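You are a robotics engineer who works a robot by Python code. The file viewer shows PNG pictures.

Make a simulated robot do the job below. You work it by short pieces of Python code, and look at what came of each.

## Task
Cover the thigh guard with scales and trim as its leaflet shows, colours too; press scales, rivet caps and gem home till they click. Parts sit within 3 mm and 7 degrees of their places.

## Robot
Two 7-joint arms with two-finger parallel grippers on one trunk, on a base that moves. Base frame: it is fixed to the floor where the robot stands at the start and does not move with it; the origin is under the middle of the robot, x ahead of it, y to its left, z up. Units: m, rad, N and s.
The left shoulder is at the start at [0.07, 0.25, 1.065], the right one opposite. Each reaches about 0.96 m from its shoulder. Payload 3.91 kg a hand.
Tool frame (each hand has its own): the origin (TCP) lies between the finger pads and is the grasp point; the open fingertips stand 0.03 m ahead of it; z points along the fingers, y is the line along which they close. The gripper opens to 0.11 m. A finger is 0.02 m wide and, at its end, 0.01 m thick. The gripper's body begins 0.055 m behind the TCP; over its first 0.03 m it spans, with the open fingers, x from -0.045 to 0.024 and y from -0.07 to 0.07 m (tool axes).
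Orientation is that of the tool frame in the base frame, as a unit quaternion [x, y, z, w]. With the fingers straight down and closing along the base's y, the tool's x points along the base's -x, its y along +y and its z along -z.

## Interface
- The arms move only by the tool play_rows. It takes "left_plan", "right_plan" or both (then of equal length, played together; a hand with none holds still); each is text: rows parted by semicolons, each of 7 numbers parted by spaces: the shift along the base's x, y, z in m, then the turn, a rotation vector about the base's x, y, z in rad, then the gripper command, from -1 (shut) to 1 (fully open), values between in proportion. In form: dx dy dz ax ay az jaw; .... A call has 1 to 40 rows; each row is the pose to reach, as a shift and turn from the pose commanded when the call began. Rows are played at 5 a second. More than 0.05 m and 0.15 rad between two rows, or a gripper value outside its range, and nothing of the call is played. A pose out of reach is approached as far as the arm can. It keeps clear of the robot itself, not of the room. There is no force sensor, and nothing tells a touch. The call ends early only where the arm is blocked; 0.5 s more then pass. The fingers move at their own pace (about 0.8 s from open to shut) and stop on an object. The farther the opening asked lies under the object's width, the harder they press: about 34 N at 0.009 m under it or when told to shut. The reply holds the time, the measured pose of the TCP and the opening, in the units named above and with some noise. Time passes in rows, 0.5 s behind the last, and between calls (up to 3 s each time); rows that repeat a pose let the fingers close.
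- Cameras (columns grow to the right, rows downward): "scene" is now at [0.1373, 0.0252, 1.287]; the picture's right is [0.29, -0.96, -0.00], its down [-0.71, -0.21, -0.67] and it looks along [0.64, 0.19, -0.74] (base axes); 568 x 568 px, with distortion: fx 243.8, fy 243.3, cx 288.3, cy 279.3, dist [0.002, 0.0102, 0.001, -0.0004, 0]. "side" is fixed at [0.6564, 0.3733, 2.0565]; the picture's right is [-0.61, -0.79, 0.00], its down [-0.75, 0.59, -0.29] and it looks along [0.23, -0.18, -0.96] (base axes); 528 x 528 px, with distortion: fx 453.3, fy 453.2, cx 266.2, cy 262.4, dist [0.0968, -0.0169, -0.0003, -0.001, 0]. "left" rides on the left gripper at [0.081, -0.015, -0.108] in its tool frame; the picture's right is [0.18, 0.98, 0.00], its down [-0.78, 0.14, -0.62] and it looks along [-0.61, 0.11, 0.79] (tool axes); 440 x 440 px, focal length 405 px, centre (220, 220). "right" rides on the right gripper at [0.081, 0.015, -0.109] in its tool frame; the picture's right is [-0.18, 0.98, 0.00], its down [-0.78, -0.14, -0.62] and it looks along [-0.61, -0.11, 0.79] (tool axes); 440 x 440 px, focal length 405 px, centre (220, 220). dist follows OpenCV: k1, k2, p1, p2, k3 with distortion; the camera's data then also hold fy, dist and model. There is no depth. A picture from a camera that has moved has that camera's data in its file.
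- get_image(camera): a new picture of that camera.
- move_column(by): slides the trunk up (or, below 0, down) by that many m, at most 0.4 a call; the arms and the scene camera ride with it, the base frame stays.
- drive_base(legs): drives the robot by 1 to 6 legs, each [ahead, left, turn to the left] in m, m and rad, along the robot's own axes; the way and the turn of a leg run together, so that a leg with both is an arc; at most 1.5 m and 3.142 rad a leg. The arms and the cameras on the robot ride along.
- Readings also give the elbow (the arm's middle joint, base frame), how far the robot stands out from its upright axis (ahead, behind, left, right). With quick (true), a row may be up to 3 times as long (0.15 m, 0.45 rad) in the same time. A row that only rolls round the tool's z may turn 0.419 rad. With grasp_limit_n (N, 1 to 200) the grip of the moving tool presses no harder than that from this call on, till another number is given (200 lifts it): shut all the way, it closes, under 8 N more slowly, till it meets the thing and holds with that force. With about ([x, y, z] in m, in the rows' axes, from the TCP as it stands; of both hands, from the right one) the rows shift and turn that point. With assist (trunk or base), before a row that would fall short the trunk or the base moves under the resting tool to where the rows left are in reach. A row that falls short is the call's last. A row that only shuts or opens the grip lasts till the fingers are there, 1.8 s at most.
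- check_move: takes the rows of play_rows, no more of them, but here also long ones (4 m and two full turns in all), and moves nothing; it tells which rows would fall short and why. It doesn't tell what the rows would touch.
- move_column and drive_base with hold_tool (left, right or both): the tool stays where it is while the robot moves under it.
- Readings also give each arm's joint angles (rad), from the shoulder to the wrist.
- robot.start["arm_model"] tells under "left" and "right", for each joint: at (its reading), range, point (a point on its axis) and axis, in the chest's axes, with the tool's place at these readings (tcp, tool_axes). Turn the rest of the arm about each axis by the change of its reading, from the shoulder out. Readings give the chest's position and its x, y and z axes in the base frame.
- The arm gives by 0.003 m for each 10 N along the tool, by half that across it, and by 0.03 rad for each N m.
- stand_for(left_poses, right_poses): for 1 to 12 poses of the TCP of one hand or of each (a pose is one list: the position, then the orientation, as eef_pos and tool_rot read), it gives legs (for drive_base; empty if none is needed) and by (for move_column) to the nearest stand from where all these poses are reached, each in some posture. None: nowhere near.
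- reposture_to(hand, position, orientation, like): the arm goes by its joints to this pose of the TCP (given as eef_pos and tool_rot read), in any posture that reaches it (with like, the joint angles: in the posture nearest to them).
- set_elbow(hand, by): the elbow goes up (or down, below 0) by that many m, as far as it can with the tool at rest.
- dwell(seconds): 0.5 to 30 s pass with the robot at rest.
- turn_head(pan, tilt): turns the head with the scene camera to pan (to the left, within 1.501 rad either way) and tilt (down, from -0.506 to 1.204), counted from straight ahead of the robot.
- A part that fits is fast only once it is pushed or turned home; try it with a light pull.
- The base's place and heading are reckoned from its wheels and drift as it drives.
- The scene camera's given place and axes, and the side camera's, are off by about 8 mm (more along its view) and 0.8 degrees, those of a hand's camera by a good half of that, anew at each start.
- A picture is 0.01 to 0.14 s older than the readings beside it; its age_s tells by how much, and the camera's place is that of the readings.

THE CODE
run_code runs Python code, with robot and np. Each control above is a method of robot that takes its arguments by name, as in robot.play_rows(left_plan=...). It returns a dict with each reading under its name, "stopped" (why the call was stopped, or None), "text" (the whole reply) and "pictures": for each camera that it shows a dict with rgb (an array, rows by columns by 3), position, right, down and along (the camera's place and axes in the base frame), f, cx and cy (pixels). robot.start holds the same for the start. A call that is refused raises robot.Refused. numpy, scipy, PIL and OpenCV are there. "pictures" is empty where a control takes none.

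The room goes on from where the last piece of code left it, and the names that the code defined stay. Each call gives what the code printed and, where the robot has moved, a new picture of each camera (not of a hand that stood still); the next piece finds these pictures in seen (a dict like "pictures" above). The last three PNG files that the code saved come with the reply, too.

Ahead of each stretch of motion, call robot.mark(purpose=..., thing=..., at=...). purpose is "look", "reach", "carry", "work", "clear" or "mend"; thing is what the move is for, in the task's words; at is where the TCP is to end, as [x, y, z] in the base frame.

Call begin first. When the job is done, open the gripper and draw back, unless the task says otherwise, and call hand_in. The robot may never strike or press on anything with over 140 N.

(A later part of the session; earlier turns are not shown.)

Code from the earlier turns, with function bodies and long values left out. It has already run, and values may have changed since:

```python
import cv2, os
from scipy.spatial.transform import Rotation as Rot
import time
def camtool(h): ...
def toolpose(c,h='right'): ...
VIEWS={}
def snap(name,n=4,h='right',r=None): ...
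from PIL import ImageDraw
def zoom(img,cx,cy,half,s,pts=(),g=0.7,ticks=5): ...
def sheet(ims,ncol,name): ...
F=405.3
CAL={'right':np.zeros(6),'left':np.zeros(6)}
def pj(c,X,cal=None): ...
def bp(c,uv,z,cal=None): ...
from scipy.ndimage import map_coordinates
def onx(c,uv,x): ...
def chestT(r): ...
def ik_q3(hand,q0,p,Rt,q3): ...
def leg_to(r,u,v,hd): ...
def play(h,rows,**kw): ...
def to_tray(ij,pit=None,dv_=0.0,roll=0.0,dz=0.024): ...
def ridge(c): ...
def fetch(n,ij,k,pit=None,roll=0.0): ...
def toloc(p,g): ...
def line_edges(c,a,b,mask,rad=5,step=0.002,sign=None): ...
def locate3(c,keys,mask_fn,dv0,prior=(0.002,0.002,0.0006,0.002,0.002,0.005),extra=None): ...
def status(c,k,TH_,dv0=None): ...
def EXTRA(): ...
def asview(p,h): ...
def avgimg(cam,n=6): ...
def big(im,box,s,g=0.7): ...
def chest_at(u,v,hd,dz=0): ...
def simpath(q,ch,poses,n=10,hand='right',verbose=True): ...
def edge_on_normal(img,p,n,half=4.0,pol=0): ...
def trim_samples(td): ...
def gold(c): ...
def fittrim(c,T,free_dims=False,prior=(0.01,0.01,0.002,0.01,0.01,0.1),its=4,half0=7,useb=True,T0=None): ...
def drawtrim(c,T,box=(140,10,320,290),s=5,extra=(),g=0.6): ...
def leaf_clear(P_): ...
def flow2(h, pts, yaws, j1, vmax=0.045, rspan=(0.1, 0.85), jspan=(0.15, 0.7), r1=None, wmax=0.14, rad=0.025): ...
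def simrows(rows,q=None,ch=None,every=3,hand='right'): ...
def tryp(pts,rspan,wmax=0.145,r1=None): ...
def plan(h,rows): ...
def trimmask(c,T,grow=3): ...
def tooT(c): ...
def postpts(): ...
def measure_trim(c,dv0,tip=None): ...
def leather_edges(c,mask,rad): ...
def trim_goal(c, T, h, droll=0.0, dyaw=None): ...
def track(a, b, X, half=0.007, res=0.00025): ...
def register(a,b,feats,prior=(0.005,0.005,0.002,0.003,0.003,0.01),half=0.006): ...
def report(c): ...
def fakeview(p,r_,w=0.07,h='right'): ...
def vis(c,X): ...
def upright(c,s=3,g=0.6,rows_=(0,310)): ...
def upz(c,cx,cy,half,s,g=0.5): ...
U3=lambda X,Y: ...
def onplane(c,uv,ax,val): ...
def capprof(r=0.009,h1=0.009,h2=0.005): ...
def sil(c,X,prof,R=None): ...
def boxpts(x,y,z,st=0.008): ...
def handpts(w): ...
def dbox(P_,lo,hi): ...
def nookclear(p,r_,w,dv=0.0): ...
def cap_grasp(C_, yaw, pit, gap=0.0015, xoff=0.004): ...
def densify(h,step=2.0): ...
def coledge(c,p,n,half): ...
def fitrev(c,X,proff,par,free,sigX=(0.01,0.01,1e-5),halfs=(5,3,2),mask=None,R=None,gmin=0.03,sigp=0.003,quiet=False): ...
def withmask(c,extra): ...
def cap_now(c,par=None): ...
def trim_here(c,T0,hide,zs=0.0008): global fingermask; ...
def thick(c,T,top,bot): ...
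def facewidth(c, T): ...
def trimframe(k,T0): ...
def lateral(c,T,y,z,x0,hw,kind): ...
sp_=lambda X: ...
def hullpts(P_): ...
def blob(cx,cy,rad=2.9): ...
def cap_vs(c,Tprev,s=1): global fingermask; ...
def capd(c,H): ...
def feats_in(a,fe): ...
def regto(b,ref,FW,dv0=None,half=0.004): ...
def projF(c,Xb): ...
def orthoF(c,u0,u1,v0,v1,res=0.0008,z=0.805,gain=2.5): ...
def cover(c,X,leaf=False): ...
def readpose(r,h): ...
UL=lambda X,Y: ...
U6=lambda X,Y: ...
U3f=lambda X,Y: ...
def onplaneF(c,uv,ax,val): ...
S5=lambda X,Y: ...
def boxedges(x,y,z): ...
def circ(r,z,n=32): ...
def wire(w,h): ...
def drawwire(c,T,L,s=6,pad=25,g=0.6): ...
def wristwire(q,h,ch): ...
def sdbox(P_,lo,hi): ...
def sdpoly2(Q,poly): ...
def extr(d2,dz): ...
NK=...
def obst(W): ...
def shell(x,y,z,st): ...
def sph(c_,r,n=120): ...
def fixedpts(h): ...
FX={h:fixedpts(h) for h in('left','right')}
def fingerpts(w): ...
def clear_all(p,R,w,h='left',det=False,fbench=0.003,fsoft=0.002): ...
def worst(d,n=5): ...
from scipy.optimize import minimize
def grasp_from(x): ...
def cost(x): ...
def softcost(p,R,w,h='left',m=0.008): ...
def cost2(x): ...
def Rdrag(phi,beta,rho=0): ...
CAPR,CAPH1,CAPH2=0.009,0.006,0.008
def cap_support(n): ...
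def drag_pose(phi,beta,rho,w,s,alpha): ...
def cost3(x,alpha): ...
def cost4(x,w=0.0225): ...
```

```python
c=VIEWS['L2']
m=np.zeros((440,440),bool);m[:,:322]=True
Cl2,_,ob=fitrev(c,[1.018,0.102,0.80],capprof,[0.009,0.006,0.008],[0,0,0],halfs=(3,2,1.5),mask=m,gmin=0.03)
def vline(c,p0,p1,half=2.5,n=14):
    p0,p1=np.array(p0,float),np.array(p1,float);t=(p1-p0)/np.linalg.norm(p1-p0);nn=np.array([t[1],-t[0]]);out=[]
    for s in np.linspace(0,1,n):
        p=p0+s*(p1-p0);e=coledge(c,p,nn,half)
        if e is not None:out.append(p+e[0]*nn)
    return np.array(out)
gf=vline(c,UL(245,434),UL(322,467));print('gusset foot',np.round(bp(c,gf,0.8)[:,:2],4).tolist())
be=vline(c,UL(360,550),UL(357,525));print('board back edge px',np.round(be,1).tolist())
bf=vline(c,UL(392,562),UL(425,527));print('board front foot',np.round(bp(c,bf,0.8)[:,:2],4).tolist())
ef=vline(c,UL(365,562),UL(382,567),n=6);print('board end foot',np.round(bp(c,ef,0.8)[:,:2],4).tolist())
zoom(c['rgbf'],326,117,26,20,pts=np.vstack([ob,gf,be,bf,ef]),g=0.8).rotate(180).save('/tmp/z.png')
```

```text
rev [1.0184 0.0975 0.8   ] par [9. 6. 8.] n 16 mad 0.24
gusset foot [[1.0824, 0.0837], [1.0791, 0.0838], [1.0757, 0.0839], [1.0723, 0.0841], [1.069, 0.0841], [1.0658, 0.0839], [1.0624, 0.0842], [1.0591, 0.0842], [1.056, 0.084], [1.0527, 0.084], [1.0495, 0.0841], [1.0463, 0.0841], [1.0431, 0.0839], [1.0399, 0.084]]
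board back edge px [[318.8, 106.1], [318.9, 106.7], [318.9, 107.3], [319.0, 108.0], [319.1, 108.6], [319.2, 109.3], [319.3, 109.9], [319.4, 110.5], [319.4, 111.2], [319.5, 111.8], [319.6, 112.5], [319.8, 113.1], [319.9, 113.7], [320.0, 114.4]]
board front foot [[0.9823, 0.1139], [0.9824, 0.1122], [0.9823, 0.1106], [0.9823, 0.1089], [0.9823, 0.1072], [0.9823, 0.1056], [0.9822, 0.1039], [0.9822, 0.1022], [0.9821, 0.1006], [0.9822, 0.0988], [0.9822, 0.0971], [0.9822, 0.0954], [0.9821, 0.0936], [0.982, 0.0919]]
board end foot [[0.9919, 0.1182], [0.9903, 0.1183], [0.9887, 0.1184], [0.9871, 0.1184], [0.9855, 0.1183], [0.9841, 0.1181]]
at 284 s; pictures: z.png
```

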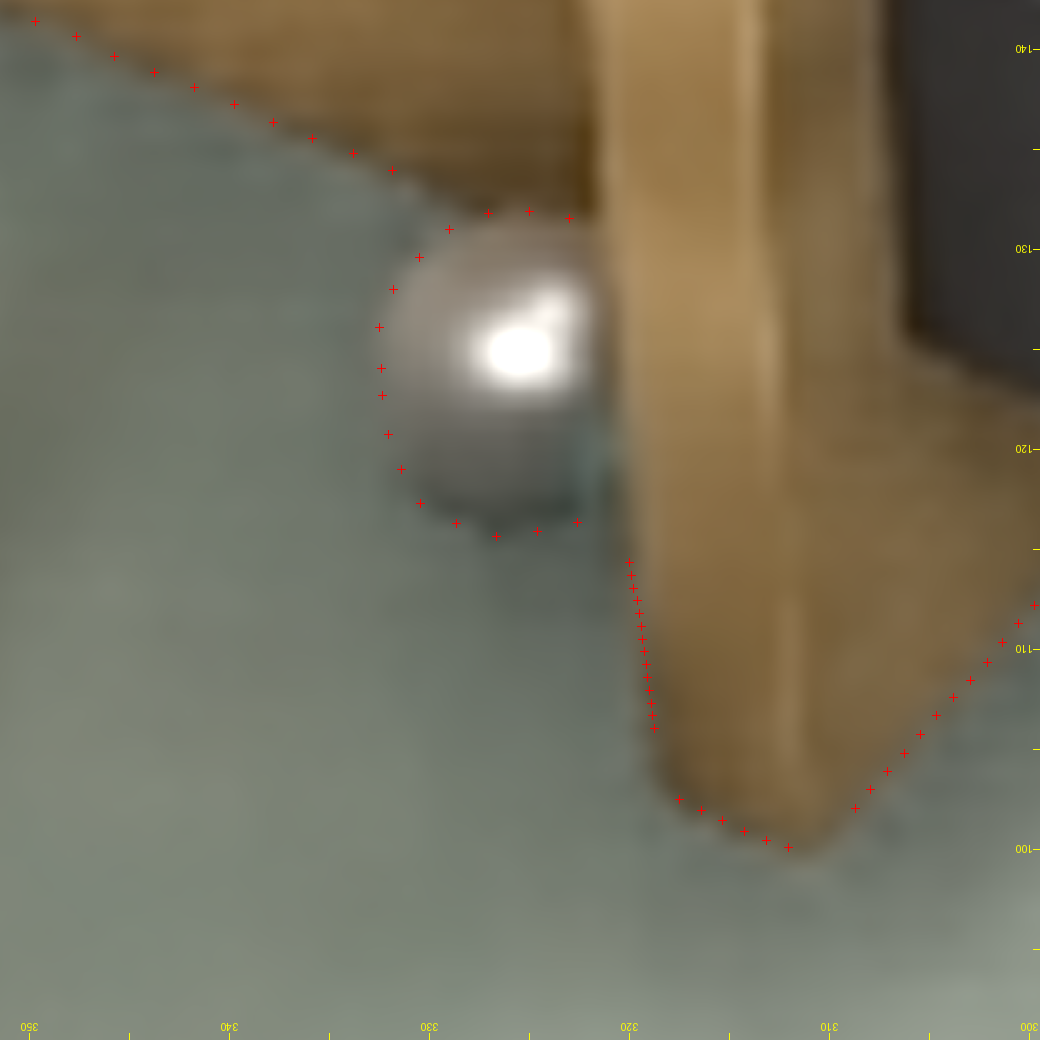

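```python
NK.update(bu0=0.9822,bu1=0.9942,bv=0.1183,gv=0.084,wall=1.095,gu=1.019,gvv=0.268,fu=1.017,cap=np.array([1.0184,0.0975,0.80]))
GO=np.array([0.70,-0.02,0.776]);GR=0.002;GN=(np.array([1.116,0.46,1.30])-GO)//GR+1;GN=GN.astype(int);print(GN)
def mkgrid(skip=()):
    ax=[GO[k]+GR*np.arange(GN[k]) for k in range(3)];S_=np.empty(GN,np.float32)
    YY,ZZ=np.meshgrid(ax[1],ax[2],indexing='ij')
    for i,x in enumerate(ax[0]):
        W=np.c_[np.full(YY.size,x),YY.ravel(),ZZ.ravel()];d=obst(W);S_[i]=np.min([v for k,v in d.items() if k not in skip],0).reshape(YY.shape)
    return S_
t0=time.time();SG=mkgrid();print(time.time()-t0)
def look(S_,W):return map_coordinates(S_,((W-GO)/GR).T,order=1,mode='nearest')
```

```text
[209 241 263]
50.655619859695435
at 284 s; pictures: none, as the robot has not moved
```

```python
from scipy.optimize import differential_evolution
def fixedpts(h,st=0.006):
    sy=-1 if h=='left' else 1
    B=shell((-0.022,0.022),(-0.057,0.057),(-0.10,-0.055),st)
    Ps=[B,shell((-0.045,-0.02),(-0.015,0.015),(-0.09,-0.055),st),shell((0.076,0.106),(sy*0.017-0.015,sy*0.017+0.015),(-0.136,-0.105),0.008)]
    Ps+=[circ(0.035,z,30) for z in np.arange(-0.137,-0.099,0.012)]+[circ(0.028,z,20) for z in(-0.148,)]+[sph((0,0,-0.19),0.045,120)]+[sph((x,sy*0.17*x,-0.125),0.007,6) for x in np.arange(0.035,0.08,0.008)]
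    return np.concatenate(Ps)
FX={h:fixedpts(h) for h in('left','right')}
_t=shell((-0.01,0.01),(0,0.01),(0.01,0.0297),0.004);_u=shell((-0.01,0.01),(0,0.0145),(-0.05,0.0095),0.005);_c=shell((-0.013,0.013),(-0.002,0.015),(-0.065,-0.047),0.007)
_t[(_t[:,1]>0.009)&(_t[:,2]>0.029)]-=[0,0.0012,0.0012]
FG1=np.concatenate([_t,_u,_c]);print(len(FX['left']),len(FG1))
CS=NK['cap']+[0,0,0.005]
def tipsdf(q):
    c_=np.array([0,0.005,0.0]);h_=np.array([0.009,0.004,0.0287]);cl=np.clip(q,c_-h_,c_+h_);d=q-cl;n=np.linalg.norm(d);return cl,d/max(n,1e-9)
def hook_pose(x,sg):
    R=Rot.from_rotvec(x[:3]).as_matrix();w=x[3];cl,n=tipsdf(np.array(x[4:7]))
    if np.linalg.norm(n)<0.5:return None
    q=(cl+n*0.010+[0,w/2,0])*[1,sg,1];nw=-R@(n*[1,sg,1]);return CS-R@q,R,w,nw
def viol(S_,p,R,w,mb,mf,h='left'):
    a=look(S_,p+FX[h]@R.T);F_=p+fingerpts(w)@R.T;b=look(S_,F_)
    return (np.clip(mb-a,0,None)**2).sum()*1e6,(np.clip(mf-b,0,None)**2).sum()*1e6,a.min(),b.min(),F_
def costH(x,sg,amin):
    hp=hook_pose(x,sg)
    if hp is None:return 1e7
    p,R,w,nw=hp
    if R[2,2]>0.1:return 1e6*(1+R[2,2])
    al=np.arccos(nw[2]);az=np.arctan2(nw[0],-nw[1]);pen=300*max(0,amin-al)+300*max(0,az-0.7)+300*max(0,-0.9-az)
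    if pen>100:return 1e4+pen*10
    va,vb,ma,mb_,F_=viol(SG,p,R,w,0.004,0.001);vc=(np.clip(0.0085-np.linalg.norm(F_-CS,axis=1),0,None)**2).sum()*1e6
    return np.log1p(va+3*vb+3*vc)*10+pen*3
t0=time.time()
for sg in(1,-1):
    for seed in(0,1):
        s=differential_evolution(costH,[(-3.2,3.2)]*3+[(0,0.11),(-0.02,0.02),(-0.012,0.022),(0.015,0.042)],args=(sg,0.5),popsize=25,maxiter=130,tol=1e-4,seed=seed,polish=False,mutation=(0.4,0.9),recombination=0.85)
        p,R,w,nw=hook_pose(s.x,sg);print(sg,round(s.fun,1),'z',np.round(R[:,2],2),'x',np.round(R[:,0],2),'w %.3f'%w,'alpha %.2f az %.2f'%(np.arccos(nw[2]),np.arctan2(nw[0],-nw[1])),np.round(s.x[4:],4),'|',worst(clear_all(p,R,w,det=True,fsoft=0,fbench=-0.004),5),round(time.time()-t0))
```

```text
1121 262
1 60.1 z [ 0.44 -0.61 -0.66] x [ 0.24 -0.62  0.74] w 0.000 alpha 0.50 az 0.70 [-0.0172  0.0107  0.0306] | B_fin -2.9, F_gusset -1.8, B_boxes -0.8, B_cone -0.6, F_board -0.4 27
1 60.3 z [ 0.48 -0.67 -0.57] x [ 0.02 -0.64  0.77] w 0.000 alpha 0.50 az 0.70 [-0.0157  0.0118  0.0295] | B_fin -2.6, F_gusset -2.1, F_board -1.7, B_cone -1.2, B_board 2.9 60
-1 0.0 z [ 0.35 -0.9  -0.26] x [ 0.39 -0.11  0.91] w 0.068 alpha 0.61 az -0.80 [-0.016   0.0175  0.0276] | F_gusset 1.6, F_board 1.9, F_boxes 3.6, B_cone 4.4, B_fin 7.7 71
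-1 61.7 z [ 0.58 -0.64 -0.51] x [-0.76 -0.64 -0.06] w 0.004 alpha 0.54 az 0.61 [ 0.0045 -0.0003  0.025 ] | B_gbase -1.5, F_board -1.1, B_board -0.5, F_bench -0.2, F_gusset 0.2 79
at 284 s; pictures: none, as the robot has not moved
```

```python
import inspect
from PIL import Image
sc=avgimg('scene',4);sd=avgimg('side',6);lf=avgimg('left',6)
Image.fromarray(sd['rgb']).resize((1056,1056),Image.BICUBIC).save('side.png')
Image.fromarray(lf['rgb']).resize((1100,1100),Image.BICUBIC).save('left.png')
Image.fromarray(sc['rgb']).resize((1136,1136),Image.BICUBIC).save('scene.png')
```

```text
at 284 s; pictures: side.png, left.png, scene.png
```

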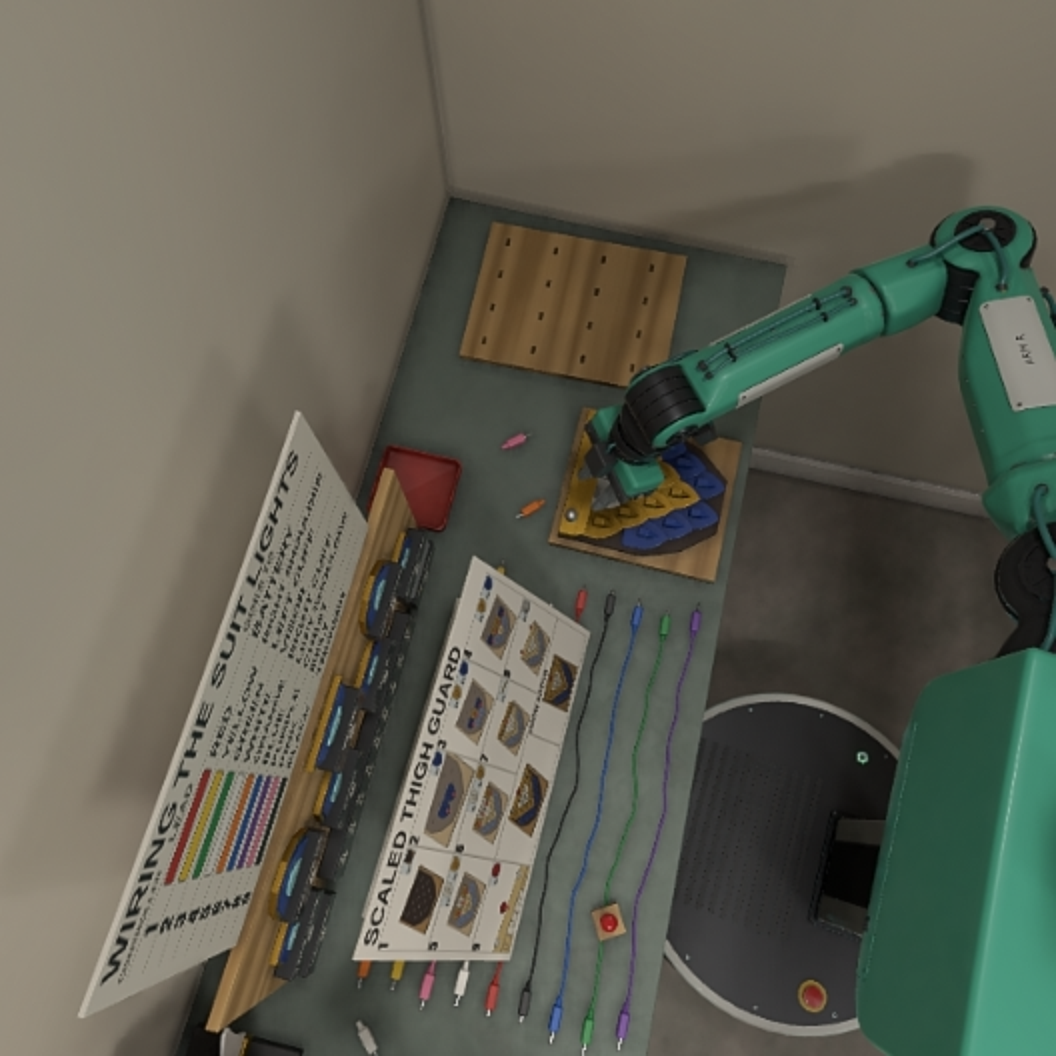

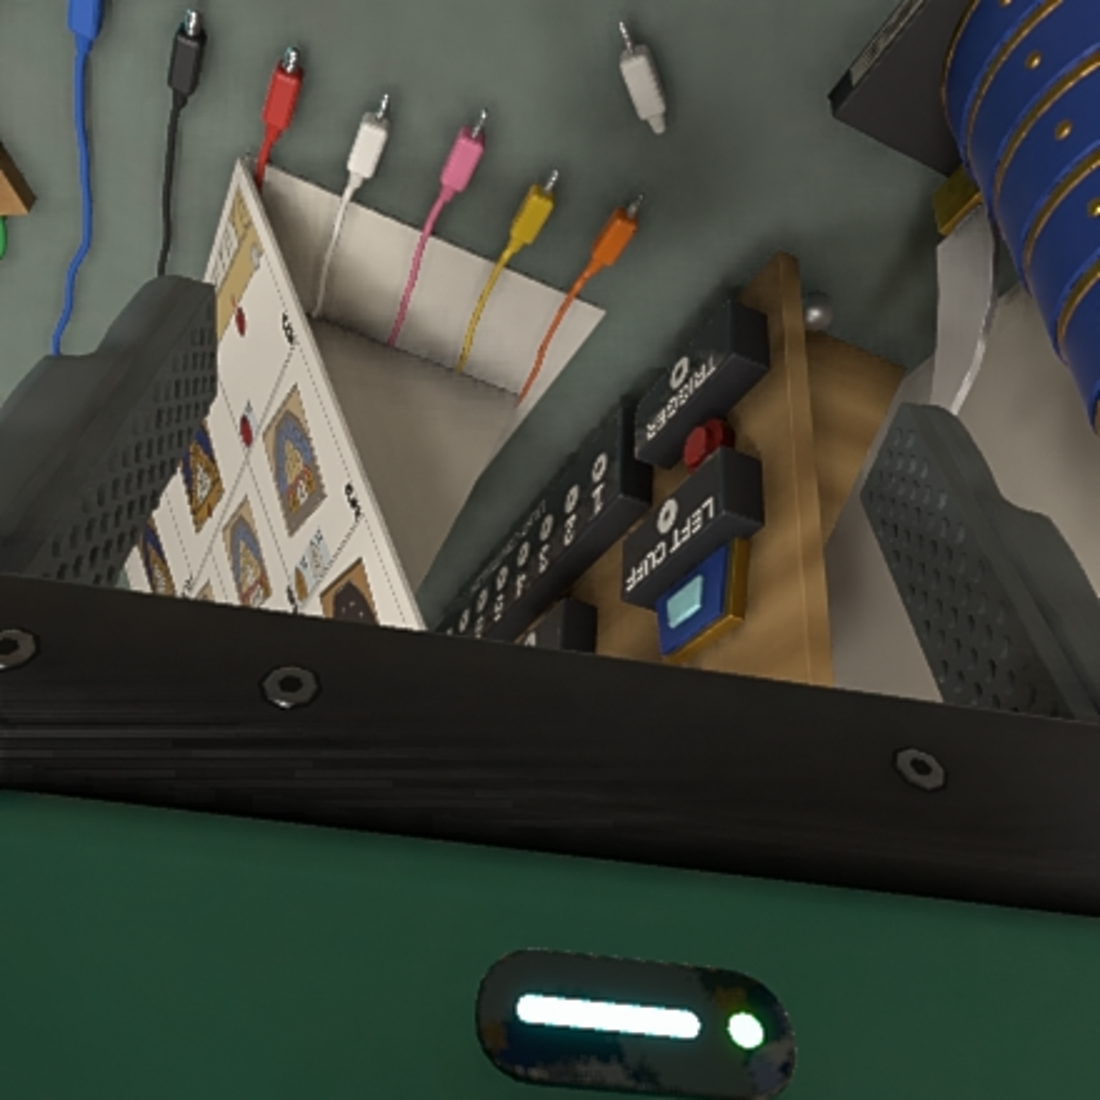

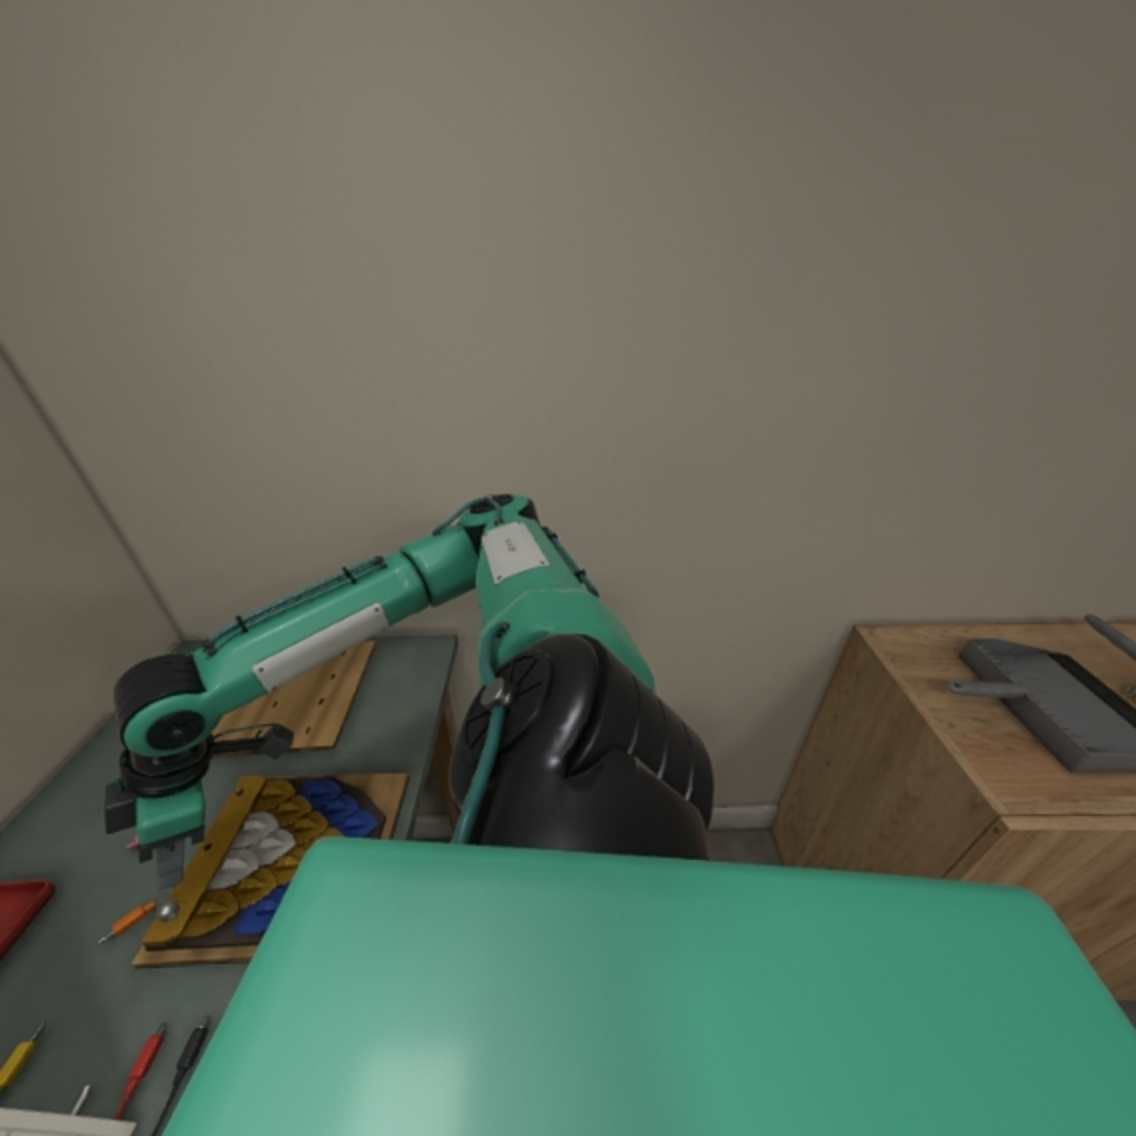

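```python
print(NK);print(FX if np.size(FX)<80 else np.shape(FX))
```

```text
{'bu0': 0.9822, 'bu1': 0.9942, 'bv': 0.1183, 'gv': 0.084, 'wall': 1.095, 'gu': 1.019, 'gvv': 0.268, 'fu': 1.017, 'cap': array([1.0184, 0.0975, 0.8   ]), 'zb': 0.8}
{'left': array([[-0.022 , -0.057 , -0.1   ],
       [-0.022 , -0.057 , -0.0936],
       [-0.022 , -0.057 , -0.0871],
       ...,
       [ 0.0714, -0.0186, -0.1262],
       [ 0.0738, -0.0068, -0.1285],
       [ 0.0781, -0.015 , -0.1308]], shape=(1121, 3)), 'right': array([[-0.022 , -0.057 , -0.1   ],
       [-0.022 , -0.057 , -0.0936],
       [-0.022 , -0.057 , -0.0871],
       ...,
       [ 0.0714,  0.0069, -0.1262],
       [ 0.0738,  0.0187, -0.1285],
       [ 0.0781,  0.0105, -0.1308]], shape=(1121, 3))}
at 284 s; pictures: none, as the robot has not moved
```

```python
print([(k,v.get('hand'),v.get('w')) for k,v in VIEWS.items()][:14])
print([(k,v.get('w')) for k,v in VIEWS.items() if v.get('hand')=='left'])
print(CAL, FG1.min(0),FG1.max(0),FG1.shape,CS)
```

```text
[('g0', 'right', 0.1099), ('t0', 'right', 0.0703), ('t1', 'right', 0.0703), ('h1', 'right', 0.028), ('pre1', 'right', 0.0244), ('grip1', 'right', 0.0108), ('c1', 'right', 0.0108), ('c2', 'right', 0.0108), ('hv1', 'right', 0.0108), ('in1', 'right', 0.0108), ('in2', 'right', 0.0108), ('in3', 'right', 0.0108), ('pull1', 'right', 0.0108), ('h2', 'right', 0.0255)]
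[('L1', 0.1098), ('L2', 0.1098)]
{'right': array([-0.0061,  0.0077, -0.0045, -0.0063,  0.0016, -0.0064]), 'left': array([0., 0., 0., 0., 0., 0.])} [-0.013 -0.002 -0.065] [0.013  0.015  0.0297] (262, 3) [1.0184 0.0975 0.805 ]
at 284 s; pictures: none, as the robot has not moved
```

```python
cL=snap('L3',12,'left')
cR=VIEWS['g0']
def padview(c,sg,cal=None,s=12):
    zz,xx=np.meshgrid(np.arange(-0.05,0.036,0.001/s*1.0),np.arange(0.016,-0.016,-0.001/s*1.0))
    P_=np.c_[xx.ravel(),np.full(xx.size,sg*c['w']/2),zz.ravel()]
    uv=ptl2(P_,c['hand'],cal).reshape(*xx.shape,2).astype(np.float32)
    return cv2.remap(np.array(c.get('rgbf',c['rgb']),np.float32),uv[...,0],uv[...,1],cv2.INTER_CUBIC)
def ptl2(P_,h,cal=None):
    cal=CAL[h] if cal is None else cal
    t,Rc=camtool(h);t2,R2=t+Rc@cal[3:6],Rc@Rot.from_rotvec(cal[:3]).as_matrix()
    Xc=(np.atleast_2d(P_)-t2)@R2;return F*Xc[:,:2]/Xc[:,2:]+219.5
ims=[]
for c in (cR,cL):
    for sg in(1,-1):
        o=padview(c,sg);o=np.clip(o/110,0,1)**0.8*255;I=Image.fromarray(o.astype(np.uint8));d=ImageDraw.Draw(I)
        for x in(-0.01,0.01):d.line([(0,(0.016-x)*12000),(I.width,(0.016-x)*12000)],fill='red')
        d.line([(0.08*12000,0),(0.08*12000,I.height)],fill='red');d.text((5,5),c['hand']+str(sg),fill='yellow');ims.append(I)
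sheet(ims,1,'a.png')
sheet([big(cR['rgb'],(0,0,440,440),2),big(cL['rgb'],(0,0,440,440),2)],2,'b.png')
print(camtool('left'),camtool('right'))
```

```text
L3 tool [0.8085 0.2804 1.11  ] rot [-0.2331 -0.3006 -1.2882] cmd-meas [ 1.4825 -0.3529 -0.0041] [0.0057 0.0016 0.0023]
(array([ 0.0805, -0.0144, -0.1088]), array([[ 0.1782, -0.7751, -0.6062],
       [ 0.984 ,  0.1409,  0.1092],
       [ 0.0007, -0.6159,  0.7878]])) (array([ 0.0814,  0.0147, -0.1091]), array([[-0.1782, -0.7756, -0.6055],
       [ 0.984 , -0.1405, -0.1097],
       [-0.    , -0.6154,  0.7882]]))
at 284 s; pictures: a.png, b.png
```

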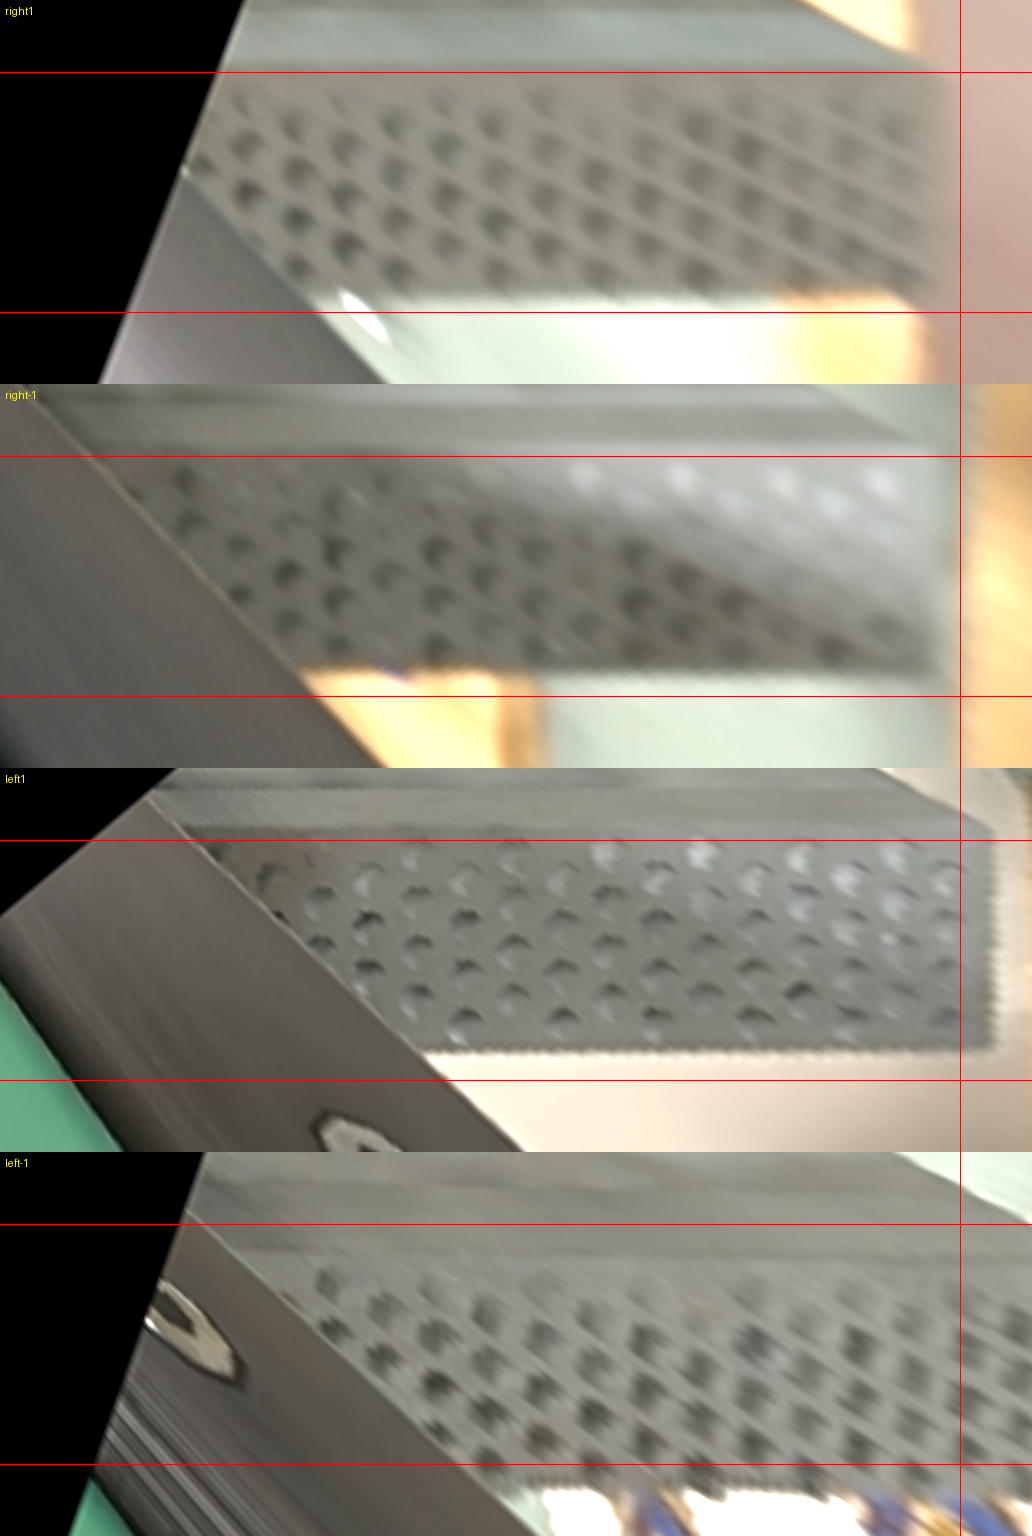

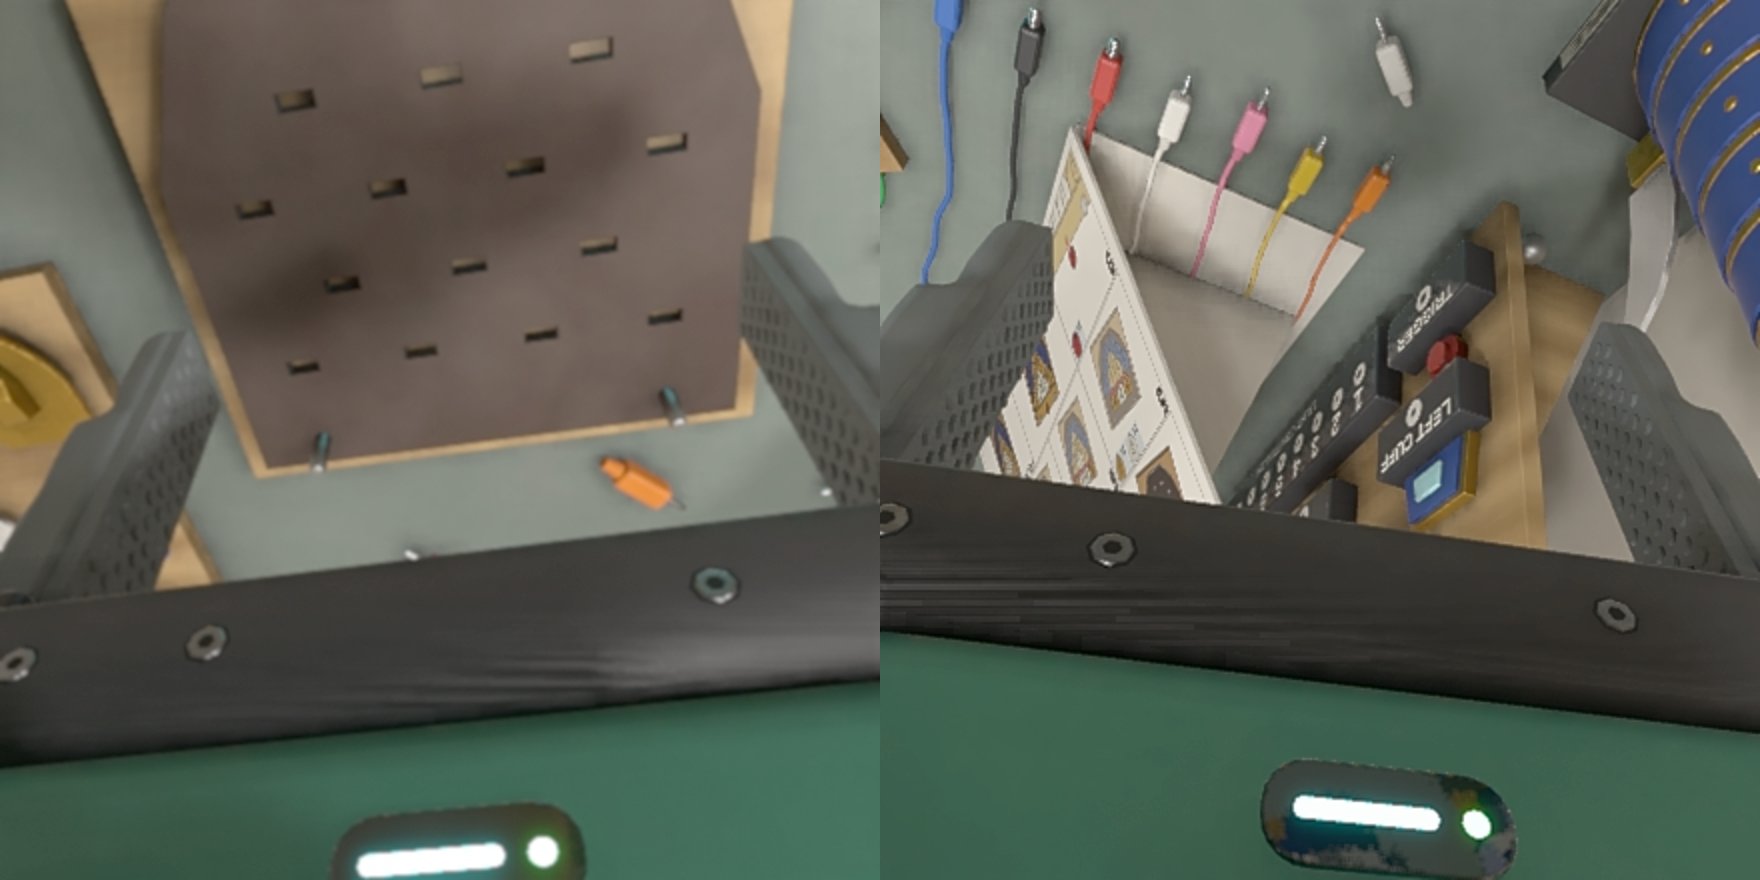

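```python
iR=np.array(cR.get('rgbf',cR['rgb']),float);iL=cL['rgbf']
fr=[(8,331),(103,321),(358,292),(271,425),(182,432),(250,427),(95,185),(378,140)]
fl=[(6,259),(116,274),(368,307),(298,412),(210,402),(278,410),(78,125),(358,178)]
sheet([zoom(iR,*p,24,8) for p in fr]+[zoom(iL,*p,24,8) for p in fl],4,'a.png')
```

```text
at 284 s; pictures: a.png
```

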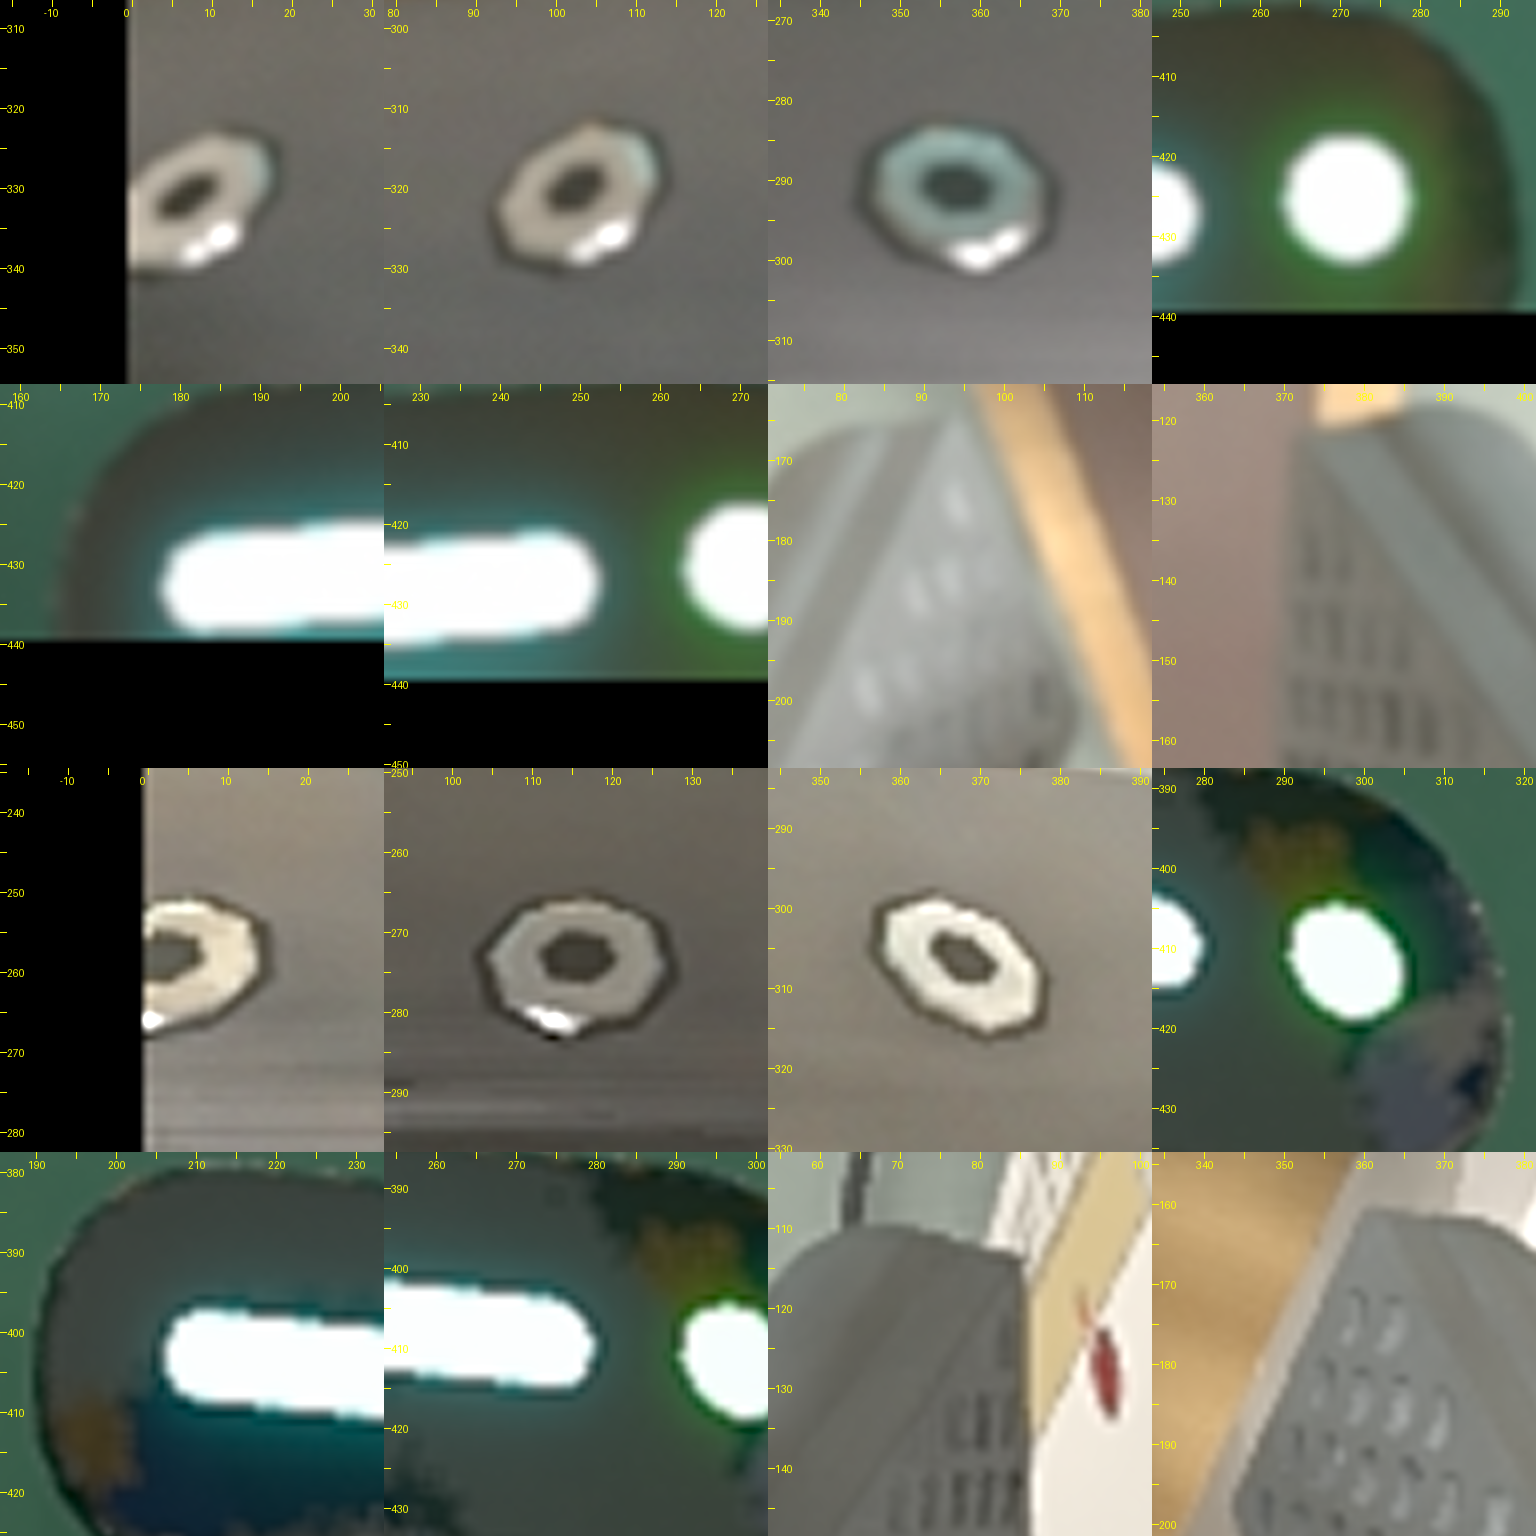

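```python
from scipy.optimize import least_squares
oR=dict(A=(7.2,331.3),B=(103.3,319.9),C=(357.0,291.0),D=(271.0,425.4),E=(184.0,432.5),G=(246.0,426.8),n0=(94.5,163.5),f0=(109.7,202.0),n1=(371.0,121.5))
oL=dict(A=(1.6,258.0),B=(115.6,273.0),C=(367.9,306.2),D=(297.8,411.6),E=(211.7,402.9),G=(273.8,409.5),n0=(85.7,113.6),n1=(359.8,160.4),f1=(343.5,197.5))
def model(z,w):
    xs,zs,ya,yb,yc,xl,zl,yd,ye,yg,hw,zt,dw=z
    return dict(A=(xs,ya,zs),B=(xs,yb,zs),C=(xs,yc,zs),D=(xl,yd,zl),E=(xl,ye,zl),G=(xl,yg,zl),n0=(hw,-w/2-dw,zt),f0=(-hw,-w/2-dw,zt),n1=(hw,w/2+dw,zt),f1=(-hw,w/2+dw,zt))
z0=np.array([0.021,-0.06,-0.04,-0.024,0.024,0.022,-0.088,0.012,-0.003,0.008,0.0093,0.029,0]);c0=CAL['right'].copy()
def res(x,E=None):
    cl,cr,z=x[:6],x[6:12],x[12:];m=model(z,0.1098);r=[]
    for o,h,cal in((oR,'right',cr),(oL,'left',cl)):
        for k,uv in o.items():r+=list((ptl2(np.array(m[k]),h,cal)[0]-uv)/(0.3 if k in 'ABCD' else 0.7))
    if E:
        for h,a,b,pts in E:
            cal=cl if h=='left' else cr;A_,B_=ptl2(np.array([a(z),b(z)]),h,cal);n=np.array([-(B_-A_)[1],(B_-A_)[0]]);n/=np.linalg.norm(n);r+=list((pts-A_)@n/0.8)
    r+=list(cl/[.01,.01,.01,.005,.005,.005])+list((cr-c0)/[.002,.002,.002,.0007,.0007,.0007])+[(z[3]+z[4])/0.0003,z[12]/0.0002,(z[11]-0.0293)/0.0006]
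    return np.array(r)
s=least_squares(res,np.r_[np.zeros(6),c0,z0],x_scale=1e-3);print(np.round(s.x[:6],4),np.round(s.x[6:12]-c0,4),np.round(s.x[12:]*1000,2),np.round(s.fun,1))
# edges
E=[]
for h,c,cal in(('right',cR,s.x[6:12]),('left',cL,s.x[:6])):
    for sg in(-1,1):
        for a,b in [(lambda z,sg=sg:(-z[10],sg*(0.0549+z[12]),0.024),lambda z,sg=sg:(-z[10],sg*(0.0549+z[12]),-0.012)),(lambda z,sg=sg:(-0.006,sg*(0.0549+z[12]),z[11]),lambda z,sg=sg:(0.006,sg*(0.0549+z[12]),z[11]))]:
            A_,B_=ptl2(np.array([a(s.x[12:]),b(s.x[12:])]),h,cal);n=np.array([-(B_-A_)[1],(B_-A_)[0]]);n/=np.linalg.norm(n);pts=[]
            for t in np.linspace(0,1,10):
                p=A_+t*(B_-A_)
                if not(4<p[0]<435):continue
                e=coledge(c,p,n,3)
                if e is not None and e[1]>0.05:pts.append(p+e[0]*n)
            if len(pts)>2:E.append((h,a,b,np.array(pts)));print(h,sg,len(pts),np.round((np.array(pts)-A_)@n,1))
s=least_squares(res,s.x,x_scale=1e-3,args=(E,),loss='soft_l1');print(np.round(s.x[:6],4),np.round(s.x[6:12]-c0,4),np.round(s.x[12:]*1000,2),np.round(s.fun[:36],1))
cov=np.linalg.inv(s.jac.T@s.jac);print(np.round(np.sqrt(np.diag(cov))[:6],4))
CALF=s.x[:6].copy();COVF=cov[:6,:6].copy();ZF=s.x[12:].copy()
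```

```text
[ 0.0037 -0.007  -0.005  -0.0003  0.005  -0.0065] [-0.0002  0.0013 -0.0004  0.      0.0001  0.0007] [ 24.14 -64.12 -44.87 -24.55  24.64  25.66 -87.75   6.35  -6.26   2.79   9.49  29.08   0.12] [ 0.3 -0.6 -0.5  0.7  0.1 -0.1 -0.1 -0.4  0.2  0.   0.1  0.8  0.1  1.2  0.6 -0.6 -0.2 -0.4 -0.3  0.   0.5  0.1 -0.2 -0.2  0.1  0.2 -0.2  0.   0.  -0.4  0.1
 -0.1  0.4 -0.4 -0.4  0.4  0.4 -0.7 -0.5 -0.1  1.  -1.3 -0.1  0.7 -0.2  0.1  0.1  0.9  0.3  0.6 -0.4]
right -1 10 [0.5 0.5 0.8 0.6 1.  0.7 0.7 1.  1.4 1.5]
right -1 10 [2.  2.2 2.3 2.2 2.1 2.  2.  2.2 2.4 2.5]
right 1 10 [-1.1 -1.  -0.4 -0.7 -0.6 -0.7 -0.6 -0.7 -0.6 -0.5]
right 1 10 [ 0.3  0.2 -0.1  0.3  0.5  0.3  0.1  0.   0.1  0.3]
left -1 10 [ 0.4 -2.2  0.5 -2.4  0.2  0.5  0.4  0.2 -1.2  0.4]
left -1 10 [-0.3 -0.4 -0.5 -0.3  0.1 -0.1 -0.4 -0.3 -0.2 -0.2]
left 1 10 [ 0.1  0.1 -0.  -0.  -0.1 -0.1 -0.2 -0.3 -0.2 -0.3]
left 1 7 [ 0.  -0.1 -0.   0.1 -0.1 -0.1 -0. ]
[ 0.0083 -0.0078 -0.0044 -0.0002  0.0057 -0.0064] [-0.0005  0.001  -0.0021  0.      0.0004  0.0007] [ 24.54 -64.88 -44.35 -24.27  24.35  25.92 -88.19   6.31  -6.17   2.78   9.31  29.26   0.1 ] [ 0.5 -2.1 -0.5 -0.2 -0.2  0.7 -0.1 -0.1  0.4 -0.1  0.1  0.9  1.1 -0.3  1.  -3.   0.1 -1.1 -0.5  0.1  0.3  0.2  0.2  0.1  0.1  0.1 -0.3 -0.1  0.  -0.5  0.3
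  0.8 -0.4  0.1 -0.6 -0.1]
[0.0027 0.0036 0.0011 0.0006 0.0005 0.0007]
at 284 s; pictures: none, as the robot has not moved
```

```python
CAL['left']=CALF.copy();Z6=np.zeros(6)
c2=VIEWS['L2'];c1=VIEWS['L1']
def conv(X):
    uv=pj(c2,np.array(X),Z6);return bp(c2,uv,X[2])
for nm,X in dict(cap=(1.0184,0.0975,0.805),b0=(0.9822,0.1183,0.8),b1=(0.9942,0.1183,0.8),gus=(1.03,0.084,0.8),gus2=(1.088,0.084,0.8),gb=(0.953,0.193,0.813),plug=(0.875,0.17,0.806)).items():print(nm,X,np.round(conv(X),4))
print(toolpose(c1,'left'),c1.get('fix'),c1.get('dv'))
sheet([big(c1['rgb'],(0,0,440,300),3),big(cL['rgb'],(0,0,440,300),3)],1,'a.png')
sheet([zoom(cL['rgbf'],335,115,50,10)],1,'b.png')
```

```text
cap (1.0184, 0.0975, 0.805) [1.0152 0.0968 0.805 ]
b0 (0.9822, 0.1183, 0.8) [0.9789 0.1178 0.8   ]
b1 (0.9942, 0.1183, 0.8) [0.991  0.1178 0.8   ]
gus (1.03, 0.084, 0.8) [1.0267 0.0833 0.8   ]
gus2 (1.088, 0.084, 0.8) [1.0848 0.0835 0.8   ]
gb (0.953, 0.193, 0.813) [0.9502 0.1931 0.813 ]
plug (0.875, 0.17, 0.806) [0.871  0.1698 0.806 ]
(array([0.7472, 0.2996, 1.1818]), array([ 0.1921, -0.2575,  1.2557])) None None
at 284 s; pictures: a.png, b.png
```

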